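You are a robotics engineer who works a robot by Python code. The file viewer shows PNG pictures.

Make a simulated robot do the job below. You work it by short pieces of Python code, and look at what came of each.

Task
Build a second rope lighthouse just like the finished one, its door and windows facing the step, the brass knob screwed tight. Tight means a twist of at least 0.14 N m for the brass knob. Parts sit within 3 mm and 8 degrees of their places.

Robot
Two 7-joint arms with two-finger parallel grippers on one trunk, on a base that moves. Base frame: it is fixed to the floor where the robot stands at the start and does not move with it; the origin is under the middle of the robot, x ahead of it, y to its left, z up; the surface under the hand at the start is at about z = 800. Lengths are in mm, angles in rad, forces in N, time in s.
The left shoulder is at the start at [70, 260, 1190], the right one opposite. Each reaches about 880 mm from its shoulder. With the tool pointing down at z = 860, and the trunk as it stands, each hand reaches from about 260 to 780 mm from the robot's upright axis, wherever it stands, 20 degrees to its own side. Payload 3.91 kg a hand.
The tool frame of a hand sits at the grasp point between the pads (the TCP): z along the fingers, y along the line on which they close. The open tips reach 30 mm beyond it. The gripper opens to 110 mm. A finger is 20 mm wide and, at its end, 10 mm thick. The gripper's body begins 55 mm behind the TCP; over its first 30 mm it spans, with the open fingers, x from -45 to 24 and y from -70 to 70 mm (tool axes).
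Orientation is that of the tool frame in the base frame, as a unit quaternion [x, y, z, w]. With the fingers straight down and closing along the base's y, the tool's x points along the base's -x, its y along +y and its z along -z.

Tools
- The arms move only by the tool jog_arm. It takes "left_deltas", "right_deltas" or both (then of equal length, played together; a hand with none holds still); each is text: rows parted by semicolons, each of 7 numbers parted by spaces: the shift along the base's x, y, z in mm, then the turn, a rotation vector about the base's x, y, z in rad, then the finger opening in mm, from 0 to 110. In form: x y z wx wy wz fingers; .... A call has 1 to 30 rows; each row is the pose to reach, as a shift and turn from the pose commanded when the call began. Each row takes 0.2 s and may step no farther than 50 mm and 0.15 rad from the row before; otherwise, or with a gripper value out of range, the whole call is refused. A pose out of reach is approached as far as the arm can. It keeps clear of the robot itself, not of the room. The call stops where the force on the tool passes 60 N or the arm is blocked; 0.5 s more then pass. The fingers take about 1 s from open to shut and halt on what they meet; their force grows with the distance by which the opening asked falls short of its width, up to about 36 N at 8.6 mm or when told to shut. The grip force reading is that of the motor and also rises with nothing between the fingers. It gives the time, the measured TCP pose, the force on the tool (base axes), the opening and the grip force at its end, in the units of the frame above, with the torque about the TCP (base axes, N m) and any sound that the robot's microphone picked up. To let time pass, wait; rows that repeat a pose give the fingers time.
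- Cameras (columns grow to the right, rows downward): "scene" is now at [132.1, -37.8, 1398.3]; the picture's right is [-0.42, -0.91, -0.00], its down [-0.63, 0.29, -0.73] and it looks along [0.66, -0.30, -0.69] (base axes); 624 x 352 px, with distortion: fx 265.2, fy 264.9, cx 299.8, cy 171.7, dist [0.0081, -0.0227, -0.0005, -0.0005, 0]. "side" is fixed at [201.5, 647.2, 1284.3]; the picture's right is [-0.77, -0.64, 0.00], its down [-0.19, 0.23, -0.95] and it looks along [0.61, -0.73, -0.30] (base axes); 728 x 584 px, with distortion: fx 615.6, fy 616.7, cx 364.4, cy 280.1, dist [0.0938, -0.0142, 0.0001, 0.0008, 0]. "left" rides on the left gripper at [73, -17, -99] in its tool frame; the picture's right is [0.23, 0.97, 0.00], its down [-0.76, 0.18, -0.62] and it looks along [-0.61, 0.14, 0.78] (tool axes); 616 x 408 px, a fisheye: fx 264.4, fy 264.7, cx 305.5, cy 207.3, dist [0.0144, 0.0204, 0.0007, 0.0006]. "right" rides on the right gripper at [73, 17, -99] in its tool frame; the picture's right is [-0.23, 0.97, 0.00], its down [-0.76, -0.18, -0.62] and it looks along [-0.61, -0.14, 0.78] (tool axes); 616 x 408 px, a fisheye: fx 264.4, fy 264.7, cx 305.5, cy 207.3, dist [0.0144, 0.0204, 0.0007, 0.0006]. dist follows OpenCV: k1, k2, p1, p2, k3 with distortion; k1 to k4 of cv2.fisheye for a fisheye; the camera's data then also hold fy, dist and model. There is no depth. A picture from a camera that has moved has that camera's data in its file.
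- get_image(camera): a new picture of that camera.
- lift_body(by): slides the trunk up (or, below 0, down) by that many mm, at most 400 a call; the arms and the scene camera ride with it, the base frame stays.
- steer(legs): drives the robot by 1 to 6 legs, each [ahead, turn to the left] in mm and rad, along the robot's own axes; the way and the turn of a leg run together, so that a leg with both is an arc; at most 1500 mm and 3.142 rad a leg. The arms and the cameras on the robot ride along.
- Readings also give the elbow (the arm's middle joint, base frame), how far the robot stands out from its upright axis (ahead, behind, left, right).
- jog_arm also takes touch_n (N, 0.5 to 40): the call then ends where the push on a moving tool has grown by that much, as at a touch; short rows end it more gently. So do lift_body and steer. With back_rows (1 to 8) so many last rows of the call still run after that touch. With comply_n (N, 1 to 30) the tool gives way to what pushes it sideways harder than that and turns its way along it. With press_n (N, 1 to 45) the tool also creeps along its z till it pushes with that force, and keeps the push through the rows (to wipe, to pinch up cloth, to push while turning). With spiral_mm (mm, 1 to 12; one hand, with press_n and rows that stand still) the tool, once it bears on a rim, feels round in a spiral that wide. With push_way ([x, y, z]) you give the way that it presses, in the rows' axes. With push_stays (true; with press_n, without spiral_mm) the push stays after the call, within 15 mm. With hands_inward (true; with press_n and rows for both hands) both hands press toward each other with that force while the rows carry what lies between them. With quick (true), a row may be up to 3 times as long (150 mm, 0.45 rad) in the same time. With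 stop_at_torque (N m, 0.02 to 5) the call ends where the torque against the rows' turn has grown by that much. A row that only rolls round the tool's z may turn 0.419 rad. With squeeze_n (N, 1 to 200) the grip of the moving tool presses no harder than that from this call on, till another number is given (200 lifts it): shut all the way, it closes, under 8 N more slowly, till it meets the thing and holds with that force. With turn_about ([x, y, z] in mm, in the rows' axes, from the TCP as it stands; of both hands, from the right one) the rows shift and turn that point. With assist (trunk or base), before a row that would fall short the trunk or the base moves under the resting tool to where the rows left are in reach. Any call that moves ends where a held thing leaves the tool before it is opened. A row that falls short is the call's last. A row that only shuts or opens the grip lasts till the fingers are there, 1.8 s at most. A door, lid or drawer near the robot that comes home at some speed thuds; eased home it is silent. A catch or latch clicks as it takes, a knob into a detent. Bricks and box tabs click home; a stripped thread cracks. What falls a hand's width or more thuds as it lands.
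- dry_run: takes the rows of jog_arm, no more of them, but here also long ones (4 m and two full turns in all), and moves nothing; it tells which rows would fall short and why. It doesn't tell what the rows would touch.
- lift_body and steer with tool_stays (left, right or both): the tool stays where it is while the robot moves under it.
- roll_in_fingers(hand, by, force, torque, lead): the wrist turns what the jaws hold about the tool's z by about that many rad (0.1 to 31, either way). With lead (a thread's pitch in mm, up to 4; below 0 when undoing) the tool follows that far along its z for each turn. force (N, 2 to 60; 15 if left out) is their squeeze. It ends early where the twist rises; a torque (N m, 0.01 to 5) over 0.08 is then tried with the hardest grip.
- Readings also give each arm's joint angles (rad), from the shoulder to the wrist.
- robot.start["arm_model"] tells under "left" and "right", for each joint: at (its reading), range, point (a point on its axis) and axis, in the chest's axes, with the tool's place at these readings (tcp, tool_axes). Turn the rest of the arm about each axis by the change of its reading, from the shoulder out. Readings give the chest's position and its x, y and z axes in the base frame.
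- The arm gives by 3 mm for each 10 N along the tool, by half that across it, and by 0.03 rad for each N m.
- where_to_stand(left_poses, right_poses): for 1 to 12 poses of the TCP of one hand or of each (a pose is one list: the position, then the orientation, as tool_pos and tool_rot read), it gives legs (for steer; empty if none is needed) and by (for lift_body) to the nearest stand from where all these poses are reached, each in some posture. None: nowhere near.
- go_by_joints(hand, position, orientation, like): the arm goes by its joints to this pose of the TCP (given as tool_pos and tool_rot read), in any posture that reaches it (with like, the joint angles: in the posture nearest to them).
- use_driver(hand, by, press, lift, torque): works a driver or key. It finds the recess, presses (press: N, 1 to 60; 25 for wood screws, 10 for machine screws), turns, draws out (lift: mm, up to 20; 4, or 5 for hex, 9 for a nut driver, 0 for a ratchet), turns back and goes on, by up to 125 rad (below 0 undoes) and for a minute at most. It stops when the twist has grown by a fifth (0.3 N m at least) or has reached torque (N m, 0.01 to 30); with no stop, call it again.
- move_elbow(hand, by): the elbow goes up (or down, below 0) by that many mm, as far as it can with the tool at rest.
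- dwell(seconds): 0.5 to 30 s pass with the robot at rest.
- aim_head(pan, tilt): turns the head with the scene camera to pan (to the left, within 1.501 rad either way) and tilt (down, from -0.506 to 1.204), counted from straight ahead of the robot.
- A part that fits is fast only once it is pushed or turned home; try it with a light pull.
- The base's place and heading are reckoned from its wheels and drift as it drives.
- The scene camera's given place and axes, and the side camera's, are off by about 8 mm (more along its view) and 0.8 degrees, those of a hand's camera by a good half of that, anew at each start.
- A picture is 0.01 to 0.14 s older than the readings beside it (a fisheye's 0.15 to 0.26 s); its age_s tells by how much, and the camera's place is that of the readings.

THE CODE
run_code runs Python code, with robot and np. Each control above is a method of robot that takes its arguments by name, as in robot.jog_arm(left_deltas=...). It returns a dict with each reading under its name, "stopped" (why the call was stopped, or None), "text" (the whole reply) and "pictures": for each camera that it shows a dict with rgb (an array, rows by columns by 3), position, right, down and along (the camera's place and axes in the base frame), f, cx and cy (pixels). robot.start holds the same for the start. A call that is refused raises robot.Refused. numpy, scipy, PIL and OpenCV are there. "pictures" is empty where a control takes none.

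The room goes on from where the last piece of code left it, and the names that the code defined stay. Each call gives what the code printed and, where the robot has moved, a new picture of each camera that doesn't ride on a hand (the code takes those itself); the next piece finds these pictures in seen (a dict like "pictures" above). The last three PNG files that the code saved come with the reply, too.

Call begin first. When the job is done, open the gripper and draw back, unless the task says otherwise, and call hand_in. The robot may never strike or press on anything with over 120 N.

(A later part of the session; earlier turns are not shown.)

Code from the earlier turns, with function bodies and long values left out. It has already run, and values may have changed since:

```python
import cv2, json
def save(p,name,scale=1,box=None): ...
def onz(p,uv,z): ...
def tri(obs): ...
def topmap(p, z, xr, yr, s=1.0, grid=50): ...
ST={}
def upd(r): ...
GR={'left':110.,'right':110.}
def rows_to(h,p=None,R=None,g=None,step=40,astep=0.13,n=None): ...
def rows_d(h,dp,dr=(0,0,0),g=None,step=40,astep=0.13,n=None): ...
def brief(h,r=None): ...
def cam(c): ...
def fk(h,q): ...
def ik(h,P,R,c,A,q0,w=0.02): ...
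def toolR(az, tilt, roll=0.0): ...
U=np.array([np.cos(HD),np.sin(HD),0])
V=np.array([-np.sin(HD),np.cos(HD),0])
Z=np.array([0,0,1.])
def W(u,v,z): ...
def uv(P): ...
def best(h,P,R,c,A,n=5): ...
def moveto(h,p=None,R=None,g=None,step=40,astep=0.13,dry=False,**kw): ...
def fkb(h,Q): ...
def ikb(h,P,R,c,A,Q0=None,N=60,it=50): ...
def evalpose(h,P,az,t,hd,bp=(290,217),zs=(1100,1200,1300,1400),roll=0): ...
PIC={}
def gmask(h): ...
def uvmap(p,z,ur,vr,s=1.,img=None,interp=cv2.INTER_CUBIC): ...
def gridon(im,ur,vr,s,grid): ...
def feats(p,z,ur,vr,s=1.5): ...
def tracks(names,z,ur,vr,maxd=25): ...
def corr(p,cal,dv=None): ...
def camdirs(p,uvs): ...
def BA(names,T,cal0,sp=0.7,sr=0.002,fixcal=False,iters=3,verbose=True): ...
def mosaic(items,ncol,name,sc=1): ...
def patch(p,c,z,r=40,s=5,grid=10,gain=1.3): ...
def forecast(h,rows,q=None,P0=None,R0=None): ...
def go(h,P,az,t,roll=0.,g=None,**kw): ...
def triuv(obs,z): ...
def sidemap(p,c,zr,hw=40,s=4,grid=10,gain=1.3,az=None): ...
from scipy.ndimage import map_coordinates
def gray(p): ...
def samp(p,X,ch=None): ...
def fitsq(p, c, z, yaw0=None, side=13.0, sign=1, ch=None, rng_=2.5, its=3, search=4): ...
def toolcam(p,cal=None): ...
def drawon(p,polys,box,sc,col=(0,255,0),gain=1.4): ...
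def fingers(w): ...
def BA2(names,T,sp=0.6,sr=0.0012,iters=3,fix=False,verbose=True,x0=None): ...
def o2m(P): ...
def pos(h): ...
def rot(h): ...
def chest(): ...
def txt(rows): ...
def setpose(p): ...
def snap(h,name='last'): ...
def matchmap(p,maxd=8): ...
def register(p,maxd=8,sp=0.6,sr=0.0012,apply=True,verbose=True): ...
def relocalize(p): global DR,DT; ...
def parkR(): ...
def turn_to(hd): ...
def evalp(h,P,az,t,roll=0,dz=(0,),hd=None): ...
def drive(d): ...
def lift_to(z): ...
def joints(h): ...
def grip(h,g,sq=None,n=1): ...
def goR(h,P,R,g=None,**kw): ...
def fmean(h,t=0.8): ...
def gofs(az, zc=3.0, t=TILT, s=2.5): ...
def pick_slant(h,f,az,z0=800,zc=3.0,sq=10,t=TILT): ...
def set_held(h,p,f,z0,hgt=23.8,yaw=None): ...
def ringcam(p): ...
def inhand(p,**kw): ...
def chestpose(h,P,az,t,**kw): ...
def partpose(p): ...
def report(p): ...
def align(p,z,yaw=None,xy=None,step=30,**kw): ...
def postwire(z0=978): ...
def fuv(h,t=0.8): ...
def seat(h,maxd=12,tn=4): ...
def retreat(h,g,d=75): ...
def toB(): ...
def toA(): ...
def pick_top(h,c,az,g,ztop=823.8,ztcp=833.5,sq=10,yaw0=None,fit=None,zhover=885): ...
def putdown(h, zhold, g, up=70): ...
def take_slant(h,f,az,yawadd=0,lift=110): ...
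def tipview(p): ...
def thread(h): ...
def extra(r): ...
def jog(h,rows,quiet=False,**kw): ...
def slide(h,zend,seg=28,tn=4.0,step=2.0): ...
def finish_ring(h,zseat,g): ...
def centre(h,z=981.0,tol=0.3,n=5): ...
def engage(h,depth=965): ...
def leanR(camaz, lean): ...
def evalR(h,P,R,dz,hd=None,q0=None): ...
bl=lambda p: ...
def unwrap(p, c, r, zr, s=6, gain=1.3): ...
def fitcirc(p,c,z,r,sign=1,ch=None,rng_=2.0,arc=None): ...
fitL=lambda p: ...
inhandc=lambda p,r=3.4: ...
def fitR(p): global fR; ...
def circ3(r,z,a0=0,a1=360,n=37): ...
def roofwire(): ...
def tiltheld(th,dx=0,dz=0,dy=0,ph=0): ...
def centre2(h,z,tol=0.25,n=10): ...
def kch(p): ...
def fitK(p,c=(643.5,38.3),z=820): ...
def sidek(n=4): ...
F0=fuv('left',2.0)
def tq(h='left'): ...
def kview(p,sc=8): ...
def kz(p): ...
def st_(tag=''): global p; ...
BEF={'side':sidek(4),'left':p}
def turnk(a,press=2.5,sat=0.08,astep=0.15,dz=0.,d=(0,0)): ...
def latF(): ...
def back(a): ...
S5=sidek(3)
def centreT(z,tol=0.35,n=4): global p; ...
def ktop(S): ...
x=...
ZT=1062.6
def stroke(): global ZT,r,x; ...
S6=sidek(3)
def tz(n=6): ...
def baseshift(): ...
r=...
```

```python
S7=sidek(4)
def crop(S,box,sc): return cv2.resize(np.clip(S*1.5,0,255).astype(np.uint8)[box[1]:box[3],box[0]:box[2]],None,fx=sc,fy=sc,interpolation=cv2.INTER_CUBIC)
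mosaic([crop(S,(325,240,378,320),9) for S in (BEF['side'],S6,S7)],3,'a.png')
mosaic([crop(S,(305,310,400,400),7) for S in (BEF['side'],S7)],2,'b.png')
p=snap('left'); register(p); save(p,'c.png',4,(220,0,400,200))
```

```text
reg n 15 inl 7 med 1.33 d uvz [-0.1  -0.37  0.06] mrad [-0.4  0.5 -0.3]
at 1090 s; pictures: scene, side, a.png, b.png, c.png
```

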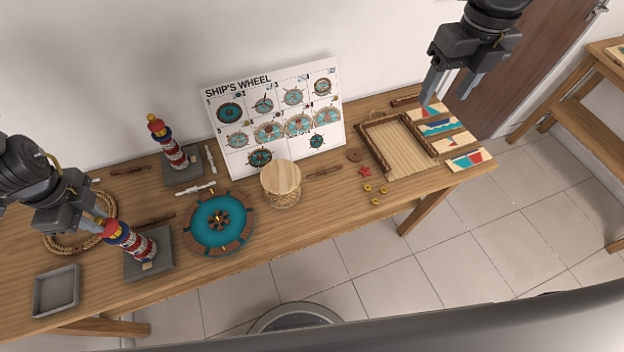

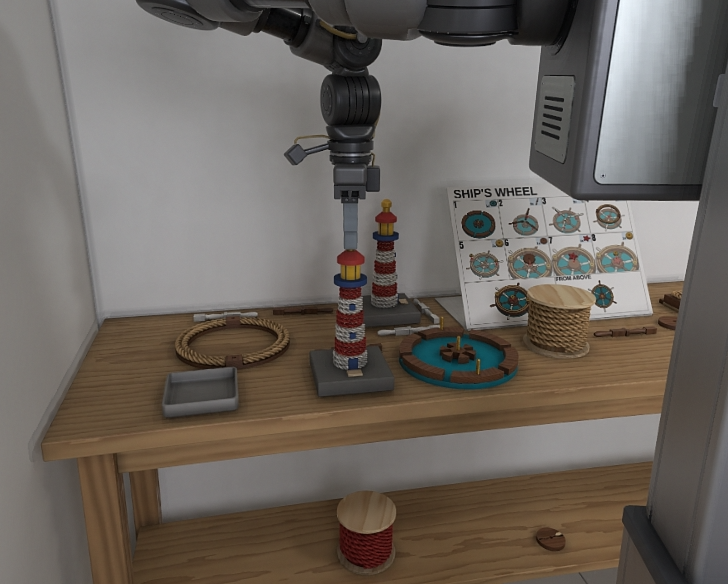

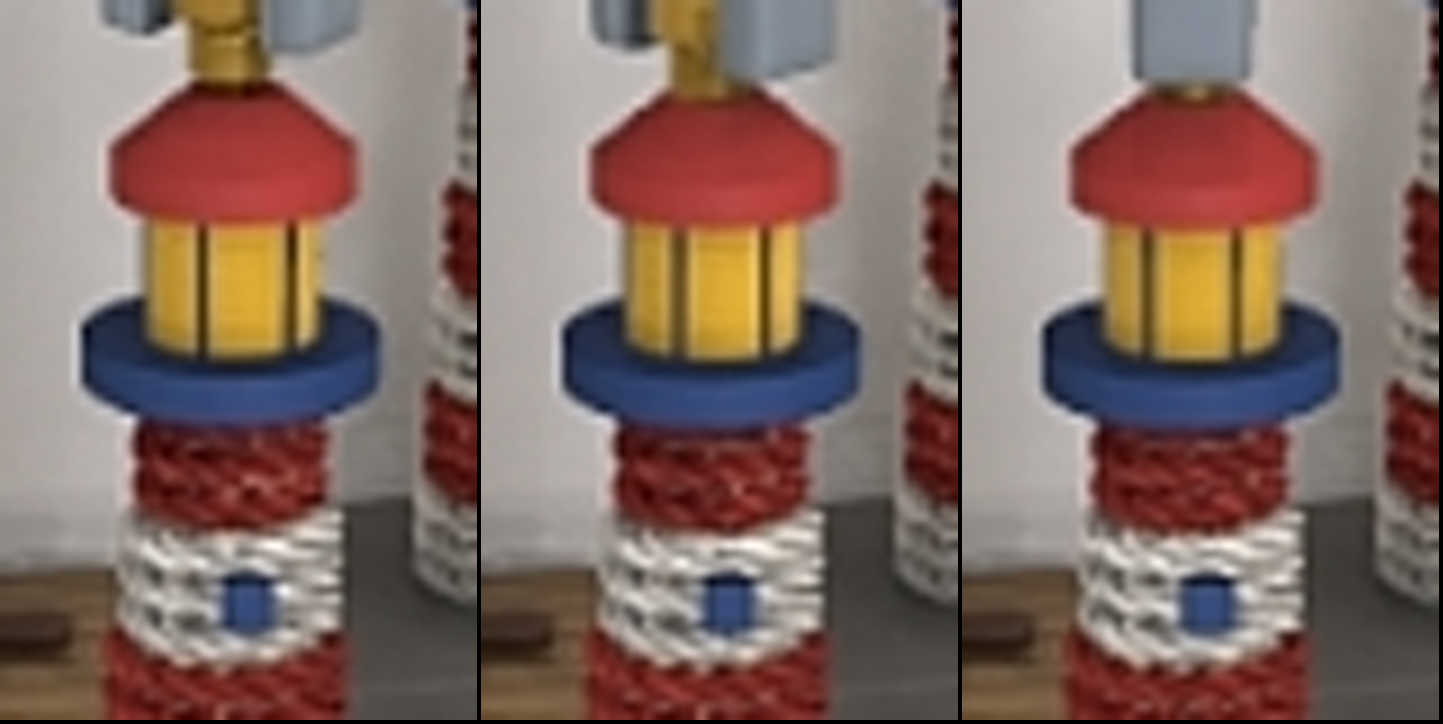

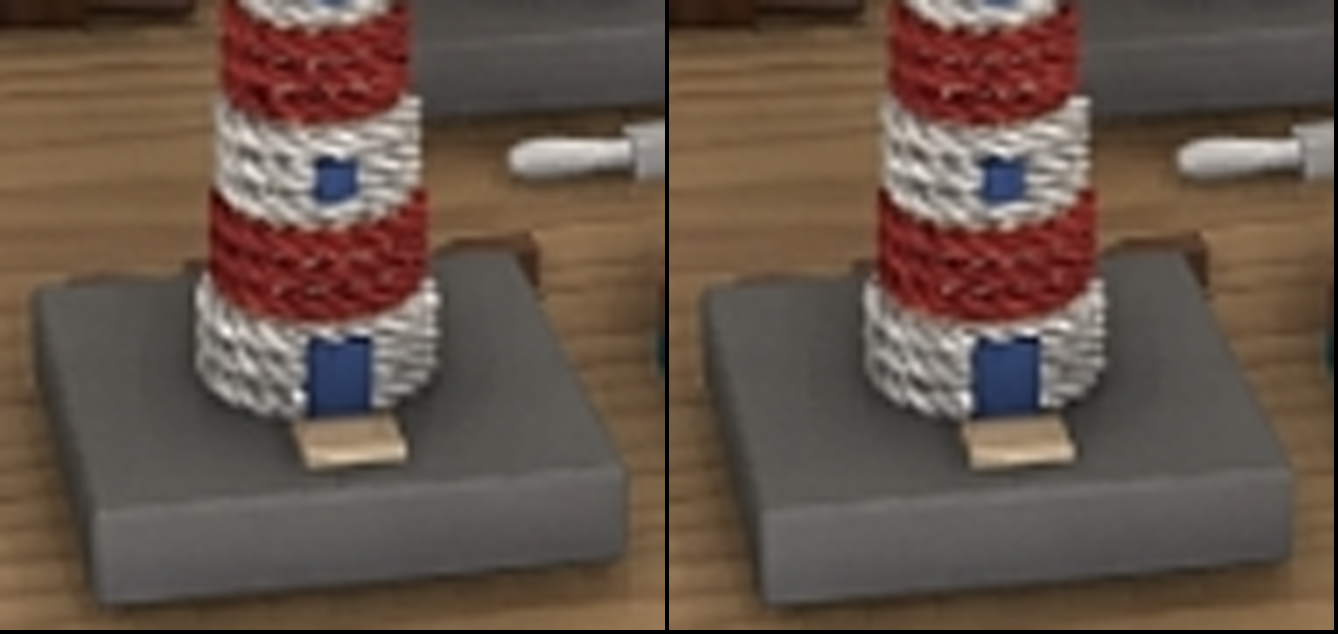

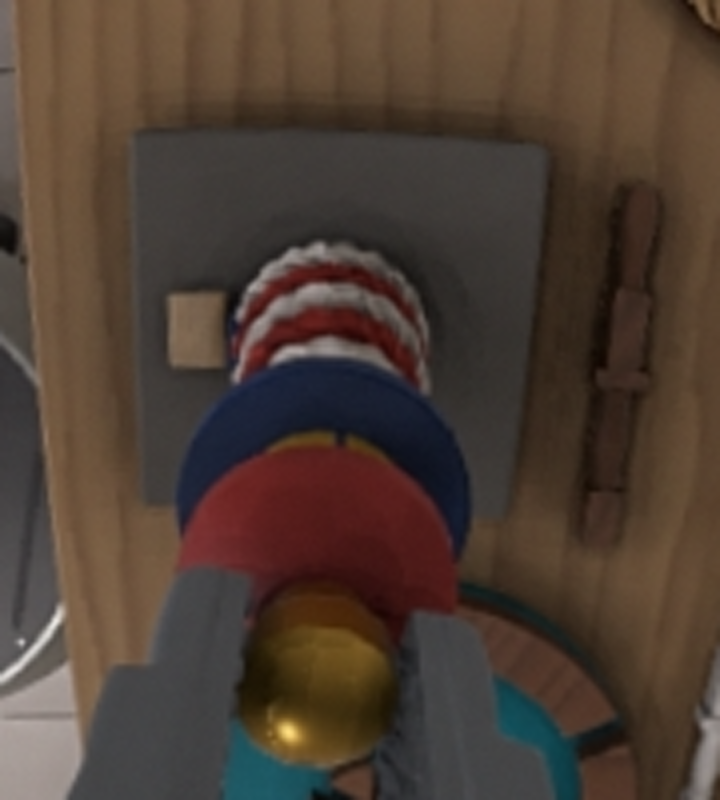

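```python
def bars(S):
    g=S[267:277,:,0].mean(0); xs=np.arange(len(g)); 
    xf=np.arange(341.5,360,0.05); gi=map_coordinates(g,[xf],order=3)
    from scipy.signal import find_peaks
    pk,_=find_peaks(-gi,prominence=15); return np.degrees(np.arcsin(np.clip((xf[pk]-350.2)/9.9,-1,1))).round(1)
def wins(S):
    b=S[...,2]-S[...,0]; o=[]
    for (y0,y1) in ((304,310),(333,338),(359,368)):
        w=np.clip(b[y0:y1,344:364]-8,0,None).mean(0); o.append(round(float((w*np.arange(344,364)).sum()/w.sum()),2))
    return o
for S in (BEF['side'],S6,S7): print(bars(S),wins(S))
def stepk(a,sat=0.1,astep=0.1):
    global r
    r=jog('left',rows_d('left',(0,0,-a/6.28),(0,0,-a),astep=astep),quiet=True,stop_at_torque=sat); t0=ST['left_wrist_torque'][2]
    t=tz(2); S=sidek(1); print('q7',ST['left_joint angles'][6],'Tz',t0,np.round(t,3),'F',uv(np.array(ST['left_mean force'])).round(1),'bars',bars(S),'win',wins(S),'t',ST['time']); return (t0+2*t[0])/3
for k in range(3):
    t=stepk(0.4)
    if r['stopped'] or t>0.12: break
print(baseshift())
```

```text
[-18.9  42.6] [352.07, 352.57, 353.11]
[-21.6  36.2] [352.07, 352.57, 353.1]
[-31.  29.] [351.94, 352.27, 352.86]
q7 0.766 Tz 0.12 [0.05 0.01] F [-0.8  0.1  0.3] bars [-31.7  28.7] win [351.94, 352.27, 352.86] t 1092.5
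  STOP stopped in row 3 (left hand): the torque grew by the amount asked; the comm [ 694.7  470.1 1060.4] [0.3, -0.5, 0.5]
q7 0.524 Tz -0.04 [-0.005  0.005] F [-0.3 -0.1  0.4] bars [-31.7  28.7] win [351.92, 352.3, 352.84] t 1094.8
[[-0.23999999463558197, 0.0], [-0.07000000029802322, 0.1599999964237213], [-0.23999999463558197, 0.10999999940395355], [-0.23999999463558197, 0.10999999940395355], [-1.5399999618530273, 0.6399999856948853]]
at 1095 s; pictures: scene, side
```

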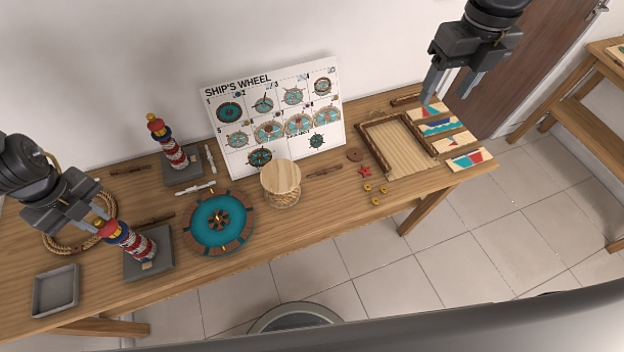

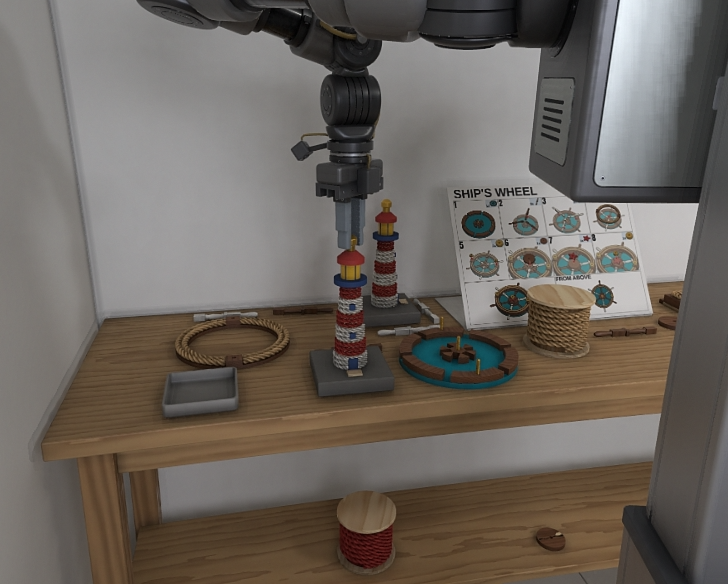

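```python
def stepb(a,astep=0.05,n=1):
    global r
    r=jog('left',rows_d('left',(0,0,a/6.28),(0,0,a),astep=astep),quiet=True,stop_at_torque=0.25); t0=ST['left_wrist_torque'][2]
    t=tz(n); S=sidek(1); b=bars(S); print('q7',ST['left_joint angles'][6],'Tz',t0,np.round(t[0],3),'F',uv(np.array(ST['left_mean force'])).round(1),'bars',b,b.mean().round(1),'win',wins(S),'t',ST['time']); return b.mean()
for k in range(10):
    m=stepb(0.2)
    if r['stopped'] or ST['left_joint angles'][6]>2.45: break
print(baseshift())
```

```text
q7 0.721 Tz -0.1 -0.02 F [-1.2 -2.1 -0.1] bars [-30.7  29. ] -0.8 win [351.94, 352.31, 352.89] t 1097.0
q7 0.918 Tz -0.02 0.01 F [-0.7 -0.3  0.5] bars [-29.7  30. ] 0.2 win [351.95, 352.28, 352.87] t 1098.9
q7 1.115 Tz -0.05 -0.01 F [ 2.1 -0.4  1. ] bars [-28.   30.3] 1.2 win [351.92, 352.29, 352.89] t 1100.7
q7 1.314 Tz -0.06 -0.01 F [ 2.2 -0.9  0.5] bars [-26.4  31.7] 2.7 win [351.92, 352.26, 352.83] t 1102.3
q7 1.518 Tz -0.06 0.0 F [ 2.9 -1.   0.6] bars [-26.1  33.7] 3.8 win [351.97, 352.27, 352.87] t 1104.1
q7 1.712 Tz -0.09 -0.02 F [ 2.2 -3.2  0.8] bars [-25.7  34.1] 4.2 win [351.87, 352.16, 352.77] t 1105.7
q7 1.918 Tz -0.07 0.0 F [ 2.3 -1.1  0.6] bars [-25.4  34.1] 4.4 win [351.78, 352.07, 352.66] t 1107.2
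q7 2.122 Tz -0.03 -0.02 F [ 2.8 -0.8  1. ] bars [-25.4  34.8] 4.7 win [351.76, 352.13, 352.66] t 1108.8
q7 2.327 Tz -0.04 -0.02 F [ 3.2 -1.2  1.5] bars [-24.8  35.5] 5.4 win [351.75, 352.09, 352.63] t 1110.6
q7 2.522 Tz 0.01 0.0 F [3.3 1.5 2.1] bars [-24.5  35.9] 5.7 win [351.79, 352.07, 352.65] t 1112.3
[[-0.30000001192092896, 0.019999999552965164], [-0.3100000023841858, 0.009999999776482582], [-0.41999998688697815, 0.07000000029802322], [-0.4300000071525574, 0.03999999910593033], [-0.5400000214576721, 0.44999998807907104]]
at 1112 s; pictures: scene, side
```

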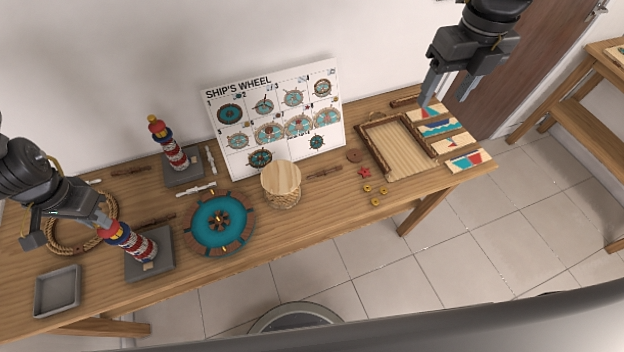

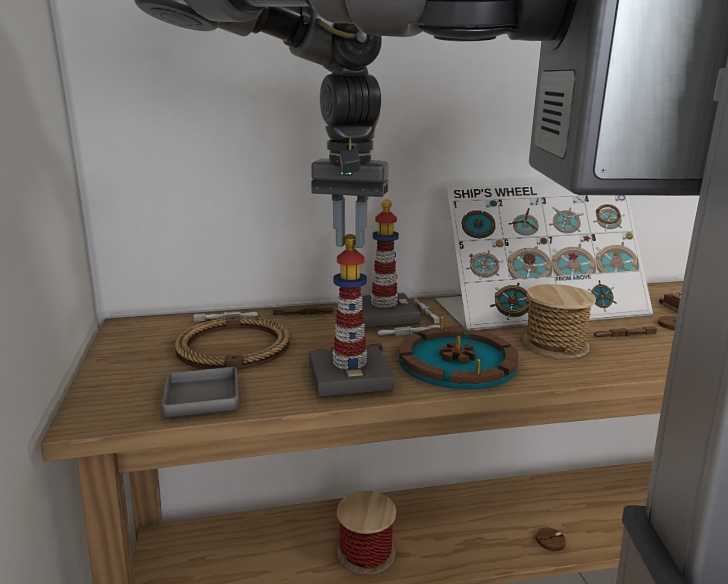

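```python
def cen(S):
    # sub-pixel middle of the lantern from its two edges (yellow against the wall)
    y=(S[267:277,:,0]-S[267:277,:,2]).mean(0)[336:366]; xf=np.arange(0,29,0.05); yi=map_coordinates(y,[xf],order=1); th=(y[:2].mean()+np.median(y[7:22]))/2
    i=np.where(yi>th)[0]; return 336+(xf[i[0]]+xf[i[-1]])/2
def bars(S):
    from scipy.signal import find_peaks
    g=S[267:277,:,0].mean(0); xf=np.arange(341.5,359,0.05); gi=map_coordinates(g,[xf],order=3)
    pk,_=find_peaks(-gi,prominence=15); return np.degrees(np.arcsin(np.clip((xf[pk]-cen(S))/9.9,-1,1))).round(1)
for S in (BEF['side'],S6,S7,sidek(2)): print(round(cen(S),2),bars(S),bars(S).mean())
def relieve(n=2):
    for i in range(n):
        upd(robot.dwell(seconds=0.8)); F=uv(np.array(ST['left_mean force']))-F0
        if np.hypot(*F[:2])<1.2 and abs(F[2]-1)<2: break
        jog('left',rows_d('left',W(*np.clip(0.11*F[:2],-.5,.5),np.clip(0.2*(F[2]-1),-.5,.5)),n=2),quiet=True)
    print('F',F.round(1))
relieve()
r=jog('left',rows_d('left',(0,0,-0.18),(0,0,-1.1),astep=0.28),quiet=True); S=sidek(1); print('fwd',ST['left_joint angles'][6],ST['left_wrist_torque'],bars(S).mean(),wins(S))
relieve()
for k in range(2):
    m=stepb(0.5,astep=0.033); relieve(1)
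print(baseshift())
```

```text
350.58 [-21.2  39.7] 9.250000000000002
350.55 [-23.8  33.7] 4.950000000000001
350.22 [-31.2  28.8] -1.1999999999999993
350.1 [-23.8  36.6] 6.4
F [ 3.  -0.2  1.9]
fwd 1.407 [0.0, 0.01, 0.14] 5.699999999999999 [351.76, 352.11, 352.66]
F [-2.6  0.9  0.7]
q7 1.904 Tz -0.11 -0.04 F [-0.6  0.1  0.6] bars [-20.4  36.9] 8.2 win [351.74, 352.06, 352.69] t 1122.9
F [-0.3  0.3  0.7]
q7 2.412 Tz -0.04 -0.04 F [-0.3  0.   0.4] bars [-18.2  41. ] 11.4 win [351.77, 352.09, 352.64] t 1127.7
F [-0.5  0.2  1. ]
[[-0.33000001311302185, 0.009999999776482582], [-0.3700000047683716, 0.019999999552965164], [-0.4300000071525574, 0.07000000029802322], [-0.4099999964237213, 0.05999999865889549], [-0.23999999463558197, 0.4099999964237213]]
at 1128 s; pictures: scene, side
```

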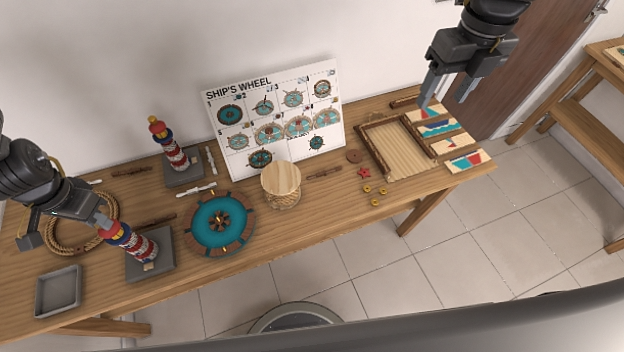

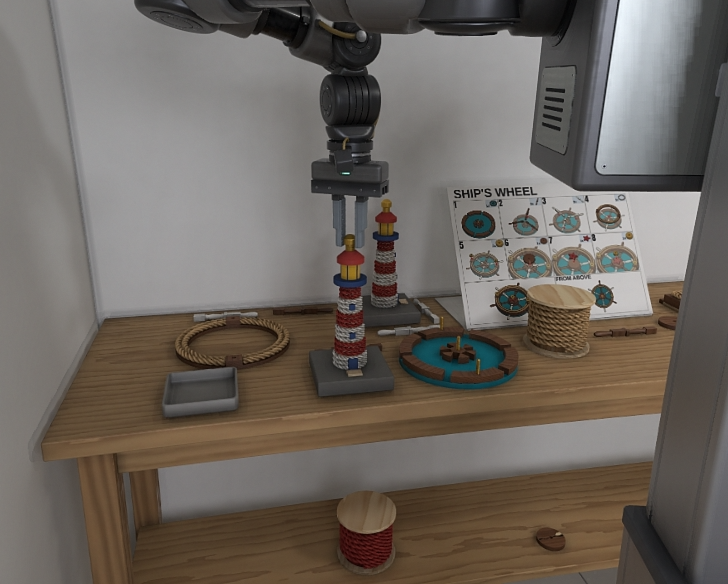

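```python
LOG=[]
def stepf(a,sat,astep=0.15):
    global r
    F=uv(np.array(ST['left_mean force']))-F0
    r=jog('left',rows_d('left',W(*np.clip(0.08*F[:2],-.3,.3),-a/6.28),(0,0,-a),astep=astep),quiet=True,stop_at_torque=sat); t0=ST['left_wrist_torque'][2]
    t=tz(2); S=sidek(1); LOG.append((ST['left_joint angles'][6],t0,t[0]))
    print('q7',ST['left_joint angles'][6],'Tz end',t0,'then',np.round(t[0],3),'F',uv(np.array(ST['left_mean force'])).round(1),'lantern',bars(S).mean().round(1),'win',wins(S),'w',ST['left_width']); return t0,t[0]
stepf(1.5,0.27,0.2)
for k in range(3):
    if r['stopped']: break
    t=stepf(0.45,0.22)
    if t[0]>0.2: break
print(baseshift())
```

```text
q7 0.908 Tz end 0.02 then 0.035 F [-1.5 -2.5 -0.2] lantern 9.6 win [351.77, 352.09, 352.64] w 20.7
q7 0.473 Tz end 0.13 then 0.015 F [ 2.2 -0.5  0.9] lantern 8.2 win [351.76, 352.09, 352.63] w 20.7
q7 0.021 Tz end 0.15 then 0.03 F [-0.6  0.1  0.7] lantern 6.8 win [351.75, 352.08, 352.65] w 20.7
q7 -0.429 Tz end 0.14 then 0.06 F [-0.4  0.   0.6] lantern 6.2 win [351.74, 352.11, 352.68] w 20.7
[[-0.2800000011920929, 0.019999999552965164], [-0.28999999165534973, 0.0], [-0.4000000059604645, 0.07000000029802322], [-0.4300000071525574, 0.05999999865889549], [-0.6000000238418579, 0.4699999988079071]]
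at 1138 s; pictures: scene, side
```

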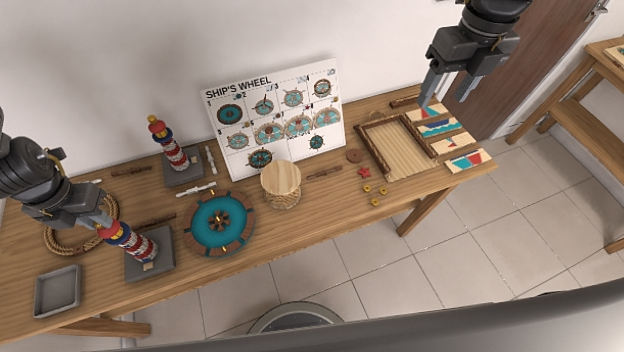

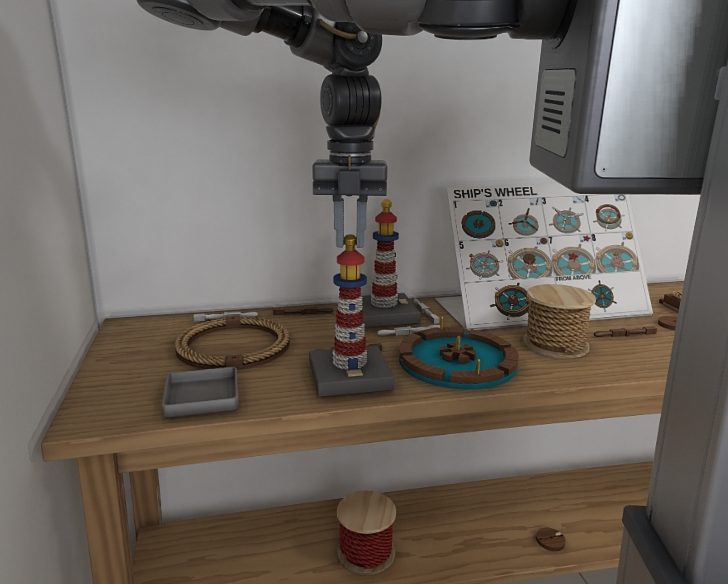

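```python
for k in range(3):
    t=stepf(0.5,0.21,0.17)
    if r['stopped'] or t[0]>0.23: break
print(baseshift())
print(r['text'][:200])
```

```text
q7 -0.929 Tz end 0.18 then 0.06 F [-0.3  0.2  0.4] lantern 6.1 win [351.77, 352.08, 352.65] w 20.7
q7 -1.433 Tz end 0.12 then 0.055 F [-0.3 -0.1  0.2] lantern 5.8 win [351.77, 352.09, 352.66] w 20.7
q7 -1.932 Tz end 0.16 then 0.045 F [-0.7 -0.1 -0.3] lantern 5.8 win [351.78, 352.14, 352.67] w 20.7
[[-0.3400000035762787, 0.029999999329447746], [-0.3400000035762787, 0.009999999776482582], [-0.36000001430511475, 0.07000000029802322], [-0.4300000071525574, 0.05000000074505806], [-0.9300000071525574, 0.46000000834465027]]
time: 1144.2
left_tool_pos: [835.1, -56.7, 1059.7]
left_tool_rot: [-0.372, 0.928, 0.002, 0.002]
left_force: [-0.7, 1.1, -0.2]
left_wrist_torque: [-0.04, 0.0, 0.16]
left_width: 20.7
left_grasp_force: 3
at 1145 s; pictures: scene, side
```

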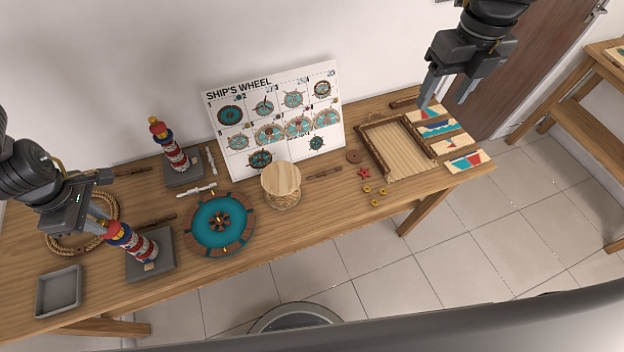

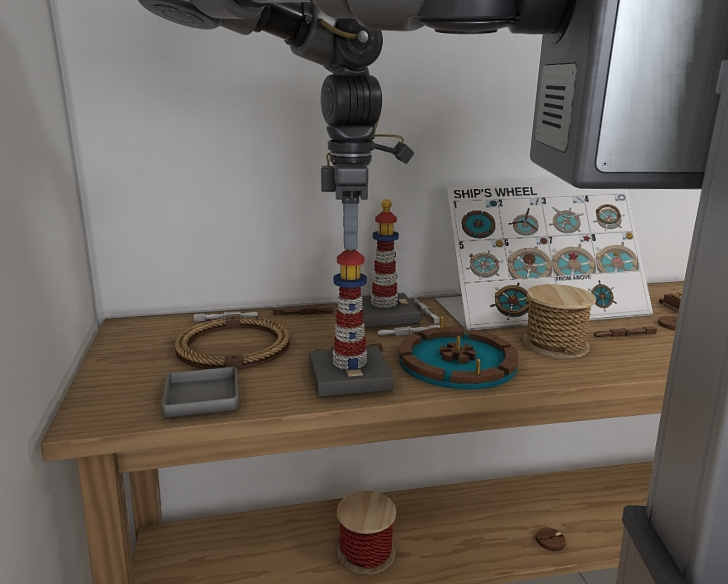

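```python
pk=snap('left','kend'); register(pk,verbose=False)
grip('left',36); back(4.189); x=st_('open'); S8=sidek(6); print('ktop',ktop(S8))
def shift(A,B,box):
    x0,y0,x1,y1=box; a=A[y0:y1,x0:x1,2].astype(np.float32); b=B[y0:y1,x0:x1,2].astype(np.float32); M=np.eye(2,3,dtype=np.float32)
    cc,M=cv2.findTransformECC(a,b,M,cv2.MOTION_TRANSLATION,(3,100,1e-6),None,1); return M[:,2].round(2)
for nm,box in (('knob',(343,229,358,247)),('roof',(334,250,364,266)),('gallery',(331,272,368,290)),('ring5',(333,296,366,316)),('ring3',(331,322,368,345)),('base',(305,368,400,402))):
    print(nm,shift(S5,S8,box))
mosaic([crop(S,(330,222,375,292),11) for S in (S5,S8)]+[crop(S8,(368,192,405,250),13)],3,'a.png')
mosaic([kz(PIC['k8']),kz(pk),kz(p)],3,'b.png')
```

```text
grip left w 35.6 gf 0.0 F [0.2, -0.2, -0.6]
open knob [ 692.72  470.7  1023.77] err [0.42 0.9 ] dF [ 0.8 -0.8  0.5] T [ 0.017 -0.038 -0.04 ] q7 2.246 w 35.6
ktop 234.66283744974152
knob [-0.39  2.32]
roof [-0.38  0.62]
gallery [-0.56  0.4 ]
ring5 [-0.46  0.16]
ring3 [-0.36  0.02]
base [-0.36  0.  ]
at 1151 s; pictures: scene, side, a.png, b.png
```

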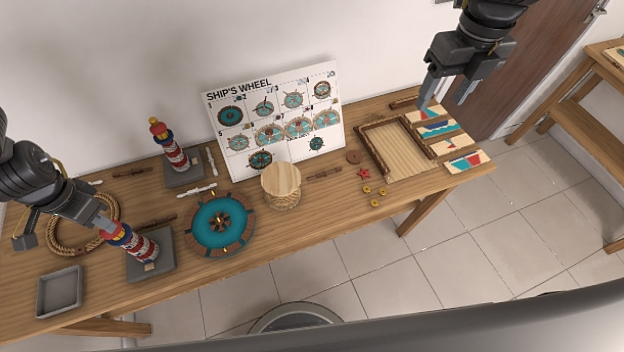

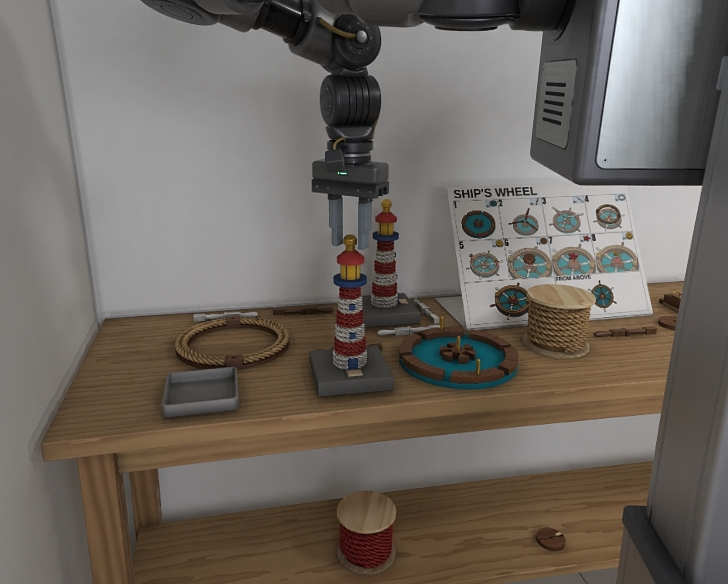

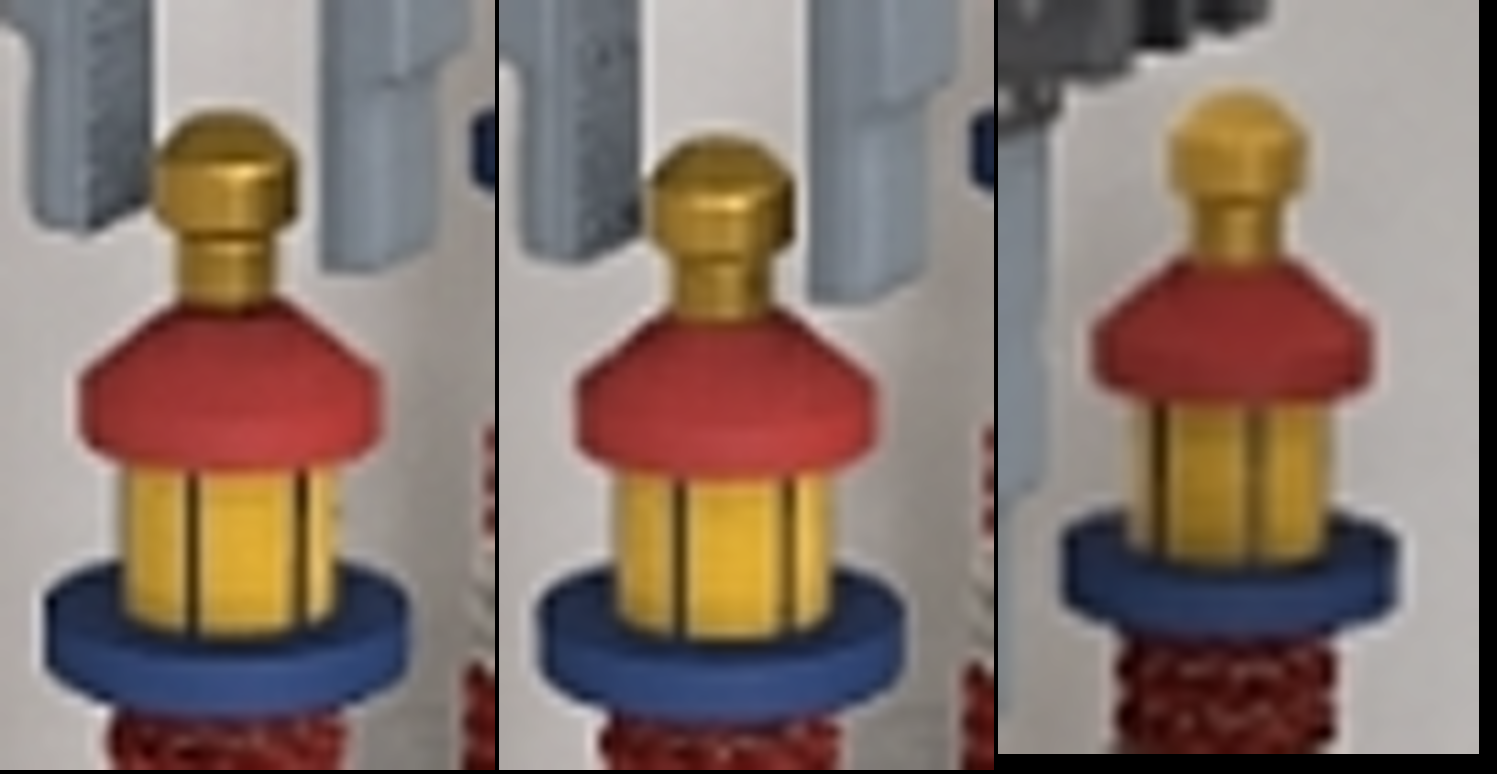

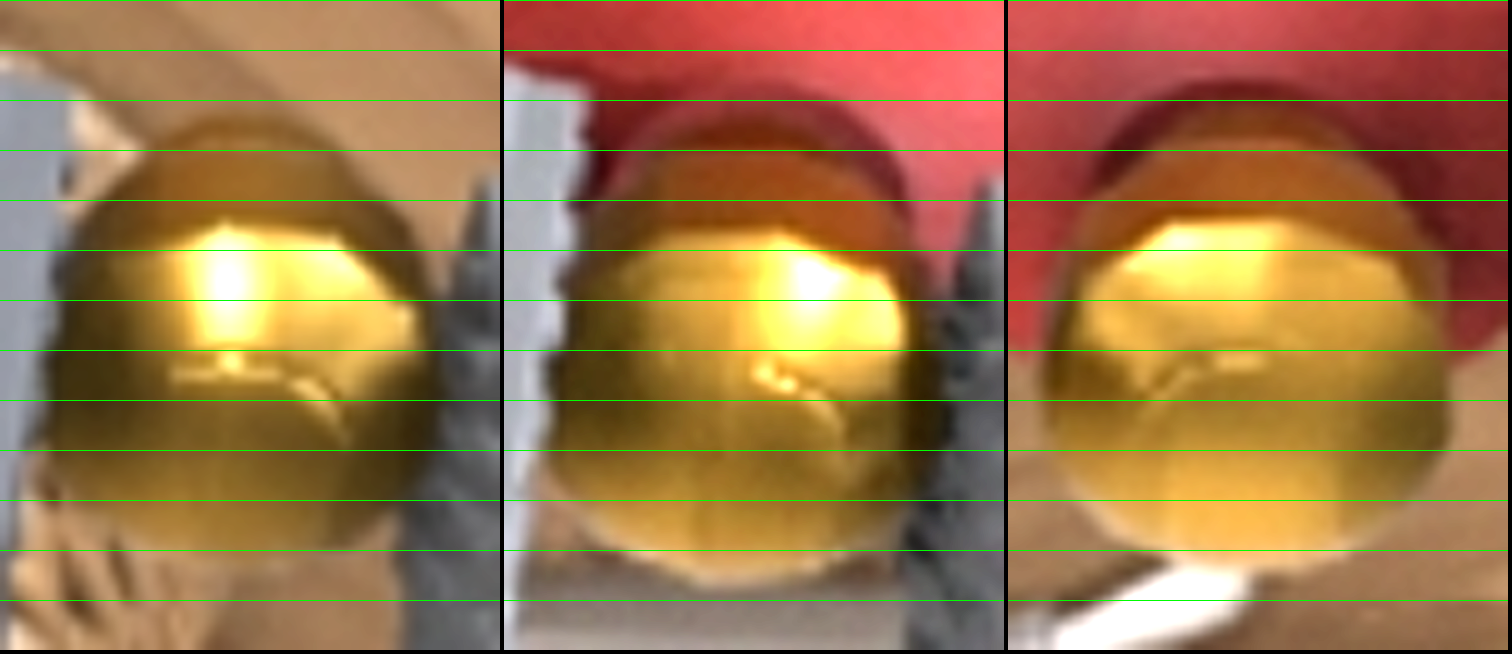

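```python
def rimpatch(q,z=1044.5,s=18):
    return patch(q,(692.4,470.3),z,r=14,s=s,grid=0,gain=1.5)
def facet(q,z=1044.5,verbose=False):
    ch=kch(q); f=fitK(q,(692.4,470.3),z); c=f[:2]
    d=uv(q['position'])[:2]-c; a0=np.arctan2(d[1],d[0])
    a=a0+np.radians(np.arange(-55,56,1.5)); N=np.stack([np.cos(a),np.sin(a)],1)
    n=np.linspace(-1.5,1.5,61); X=c+N[:,None]*(10.6+n)[None,:,None]; s=np.log(np.clip(samp(q,X[...,0:1]*U+X[...,1:2]*V+z*Z,ch),3,None))
    gr=np.clip(-np.diff(s,axis=1),0,None)**3; nm=(n[1:]+n[:-1])/2; e=(gr*nm).sum(1)/(gr.sum(1)+1e-9)
    out={}
    for m in (10,12):
        A=np.c_[np.ones(len(a)),np.cos(a),np.sin(a),np.cos(2*a),np.sin(2*a),np.cos(m*a),np.sin(m*a)]; k=np.linalg.lstsq(A,e,rcond=None)[0]
        out[m]=(round(np.degrees(np.arctan2(k[-1],k[-2]))/m%(360/m),1),round(np.hypot(k[-1],k[-2]),3))
    return out
print('end',facet(pk),'open',facet(p))
centreT(1059.0); pa=p
grip('left',0,200); pb=snap('left'); register(pb,verbose=False); relieve(1)
seq=[pa,pb]
for k in range(2):
    r=jog('left',rows_d('left',(0,0,-0.03),(0,0,-0.17),n=2),quiet=True,stop_at_torque=0.26); print('Tz',ST['left_wrist_torque'][2],ST['left_joint angles'][6])
    q=snap('left'); register(q,verbose=False); seq.append(q)
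for q in seq: print(facet(q))
mosaic([rimpatch(q) for q in [pk]+seq],3,'a.png')
```

```text
end {10: (np.float64(10.3), np.float64(0.072)), 12: (np.float64(18.9), np.float64(0.231))} open {10: (np.float64(28.0), np.float64(0.055)), 12: (np.float64(26.0), np.float64(0.128))}
tcp [ 692.38  469.47 1059.42] lean deg [-0.13  0.44]
grip left w 20.7 gf 35.9 F [1.5, 0.4, 0.7]
F [0.7 2.4 1.6]
Tz 0.15 2.096
Tz 0.15 1.927
{10: (np.float64(31.0), np.float64(0.075)), 12: (np.float64(27.1), np.float64(0.118))}
{10: (np.float64(32.1), np.float64(0.086)), 12: (np.float64(23.9), np.float64(0.096))}
{10: (np.float64(3.2), np.float64(0.036)), 12: (np.float64(25.8), np.float64(0.141))}
{10: (np.float64(34.5), np.float64(0.032)), 12: (np.float64(21.7), np.float64(0.169))}
at 1161 s; pictures: scene, side, a.png
```

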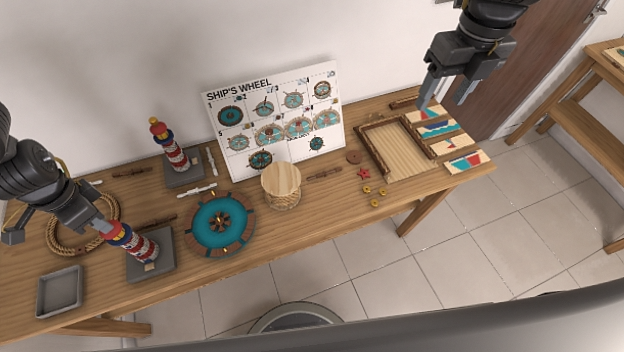

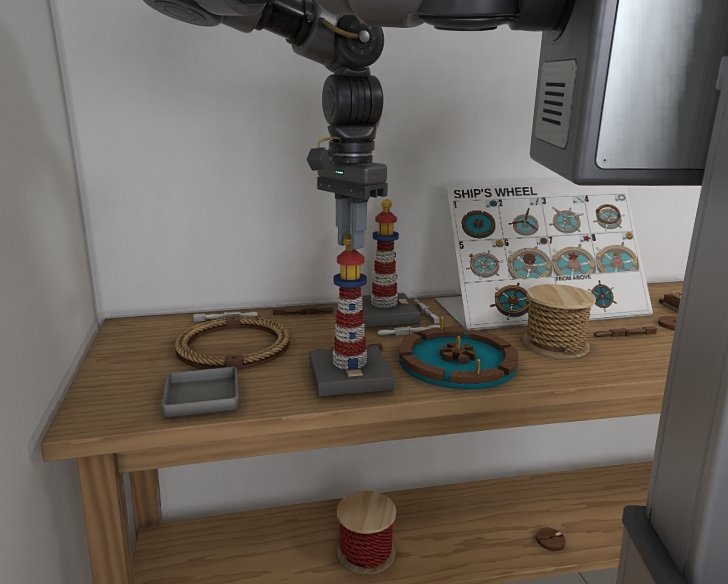

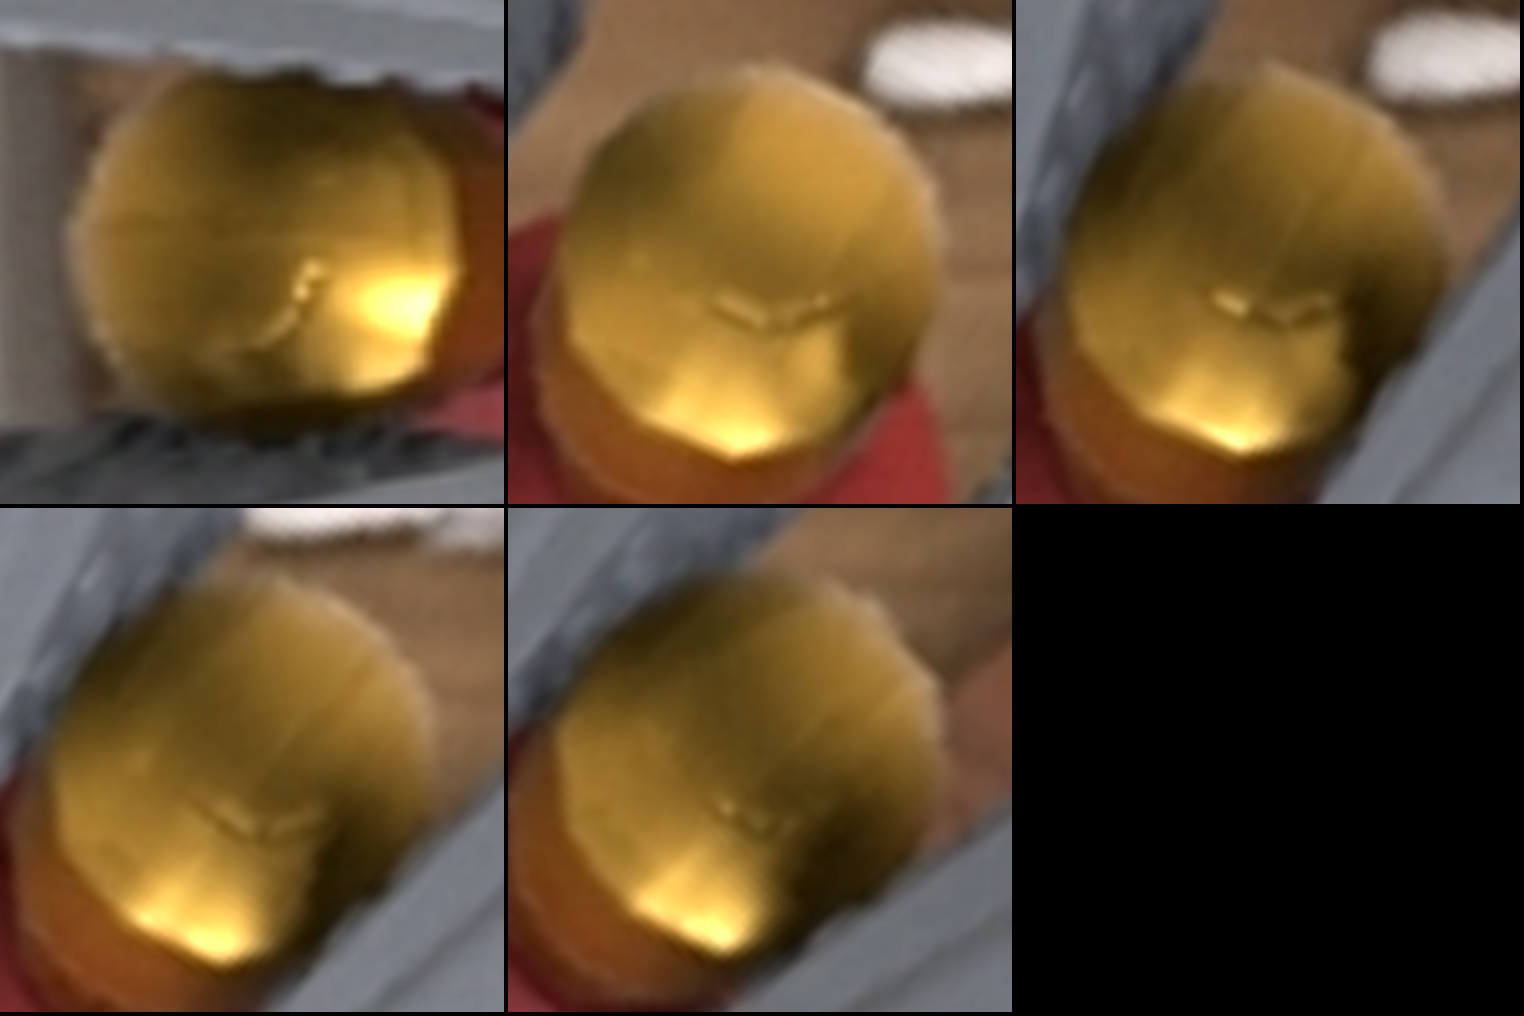

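```python
def probe(sat,a=0.6,astep=0.15):
    global r
    t=tz(4)[0]; q0=ST['left_joint angles'][6]
    r=jog('left',rows_d('left',(0,0,0),(0,0,-a),astep=astep),quiet=True,stop_at_torque=sat)
    print('sat',sat,'start Tz',round(t,3),'stopped',bool(r['stopped']),'turned',round(q0-ST['left_joint angles'][6],2),'end Tz',ST['left_wrist_torque'][2],'F',uv(np.array(ST['left_force'])).round(1))
def unwind():
    grip('left',30); q=ST['left_joint angles'][6]
    if q<2.0: back(2.25-q)
    grip('left',0,200)
for sat in (0.15,0.18,0.21):
    unwind(); probe(sat)
S=sidek(2); print(bars(S).mean(),wins(S),baseshift())
```

```text
grip left w 30.6 gf 0.0 F [0.1, -0.2, -0.2]
grip left w 20.5 gf 35.8 F [1.3, -0.1, -0.5]
  STOP stopped in row 3 (left hand): the torque grew by the amount asked; the comm [ 695.7  469.7 1059.9] [0.3, 0.1, -0.4]
sat 0.15 start Tz 0.022 stopped True turned 0.14 end Tz -0.14 F [ 0.2  0.3 -0.4]
grip left w 29.8 gf 0.2 F [0.0, -1.0, 0.7]
grip left w 20.7 gf 36.3 F [0.3, 0.6, 0.8]
  STOP stopped in row 3 (left hand): the torque grew by the amount asked; the comm [ 696.6  468.3 1061.4] [-1.1, 0.4, 0.5]
sat 0.18 start Tz 0.032 stopped True turned 0.08 end Tz -0.04 F [-1.1 -0.4  0.5]
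grip left w 29.8 gf 0.0 F [0.2, -0.1, -0.2]
grip left w 20.4 gf 35.8 F [0.1, -0.1, 0.0]
  STOP stopped in row 2 (left hand): the torque grew by the amount asked; the comm [ 695.1  468.2 1060.1] [-0.5, 0.4, 0.0]
sat 0.21 start Tz -0.035 stopped True turned 0.06 end Tz -0.12 F [-0.6  0.   0. ]
5.5 [351.8, 352.1, 352.65] [[-0.3100000023841858, 0.019999999552965164], [-0.30000001192092896, 0.029999999329447746], [-0.38999998569488525, 0.07999999821186066], [-0.3700000047683716, 0.05999999865889549], [-0.9900000095367432, 0.5299999713897705]]
at 1175 s; pictures: scene, side
```

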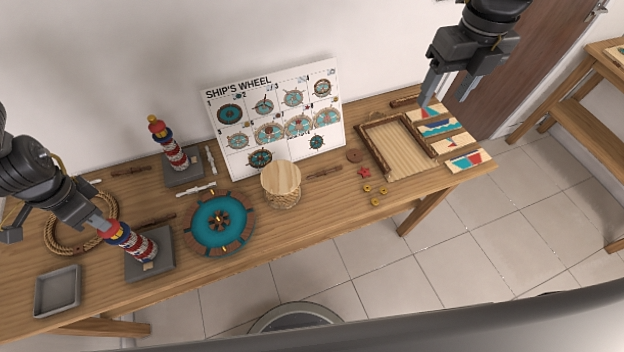

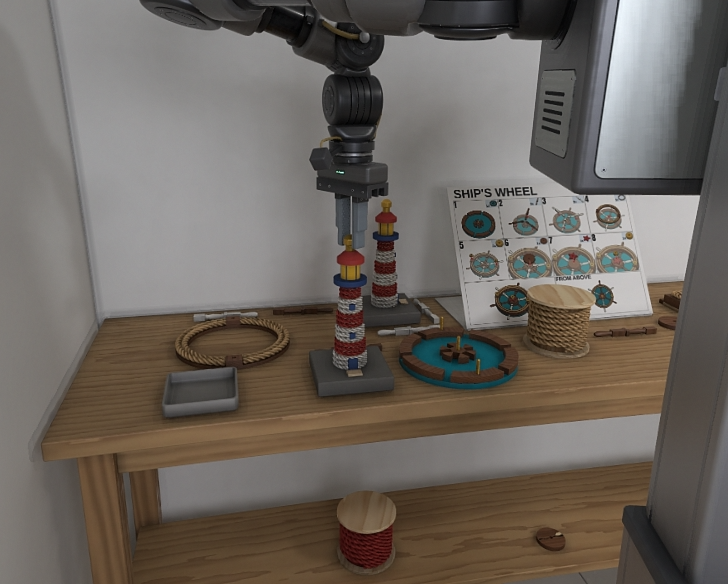

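```python
grip('left',30); back(1.5-ST['left_joint angles'][6]) if ST['left_joint angles'][6]<1.5 else None
p=snap('left'); register(p,verbose=False); centreT(1059.5); pA=p; print('facet',facet(pA))
r=upd(robot.roll_in_fingers(hand='left',by=1.5,force=15,torque=0.19,lead=1.0))
print(r['text'])
GR['left']=max(28,ST['left_width'])
p=snap('left'); register(p,verbose=False); print('facet',facet(p),uv(p['tp']))
S=sidek(2); print(bars(S).mean(),wins(S),baseshift(),ktop(S))
```

```text
grip left w 29.5 gf 0.1 F [0.6, -0.3, -0.2]
tcp [ 692.81  470.68 1059.88] lean deg [-0.06 -0.32]
facet {10: (np.float64(8.5), np.float64(0.076)), 12: (np.float64(28.3), np.float64(0.122))}
time: 1189.6
left_tool_pos: [834.0, -56.8, 1059.0]
left_tool_rot: [1.0, 0.013, 0.001, 0.001]
left_force: [-0.4, 0.0, -0.1]
left_mean force: [0.27, 0.32, 0.59]
left_wrist_torque: [0.02, 0.0, -0.02]
left_width: 33.0
left_grasp_force: 0.1
left_joint angles: [1.51, 1.117, -1.681, 2.244, -1.457, -0.126, 0.482]
left_elbow: [918.1, 158.1, 1356.1]
right_tool_pos: [348.9, -552.7, 1256.8]
right_tool_rot: [0.921, -0.39, 0.0, 0.0]
right_force: [-1.1, 0.3, -0.3]
right_mean force: [-0.08, 0.2, 0.05]
right_wrist_torque: [-0.01, 0.0, 0.0]
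right_width: 64.4
right_grasp_force: 0.1
right_joint angles: [2.285, 0.7, -2.114, 2.03, -1.293, 0.45, -0.424]
right_elbow: [108.6, -544.3, 1561.5]
trunk travel left (down, up): [-883.0, 57.0]
robot x, y, heading: [297.4, -0.2, -0.901]
stands out: [570.0, 284.0, 655.0, 562.0]
chest position: [295.3, 1.6, 1372.6]
chest axes: [[0.6196, -0.7849, -0.0001], [0.7849, 0.6196, 0.0001], [0.0, -0.0001, 1.0]]
head pan, tilt: [-0.098, 0.998]
fingers rolled: 1.501
strokes: 2
facet {10: (np.float64(24.6), np.float64(0.115)), 12: (np.float64(27.3), np.float64(0.106))} [ 692.327  470.05  1059.885]
4.799999999999999 [351.79, 352.08, 352.66] [[-0.3100000023841858, 0.009999999776482582], [-0.25999999046325684, 0.03999999910593033], [-0.4099999964237213, 0.10000000149011612], [-0.38999998569488525, 0.05000000074505806], [-1.0399999618530273, 0.4699999988079071]] 234.6207616066771
at 1190 s; pictures: scene, side
```

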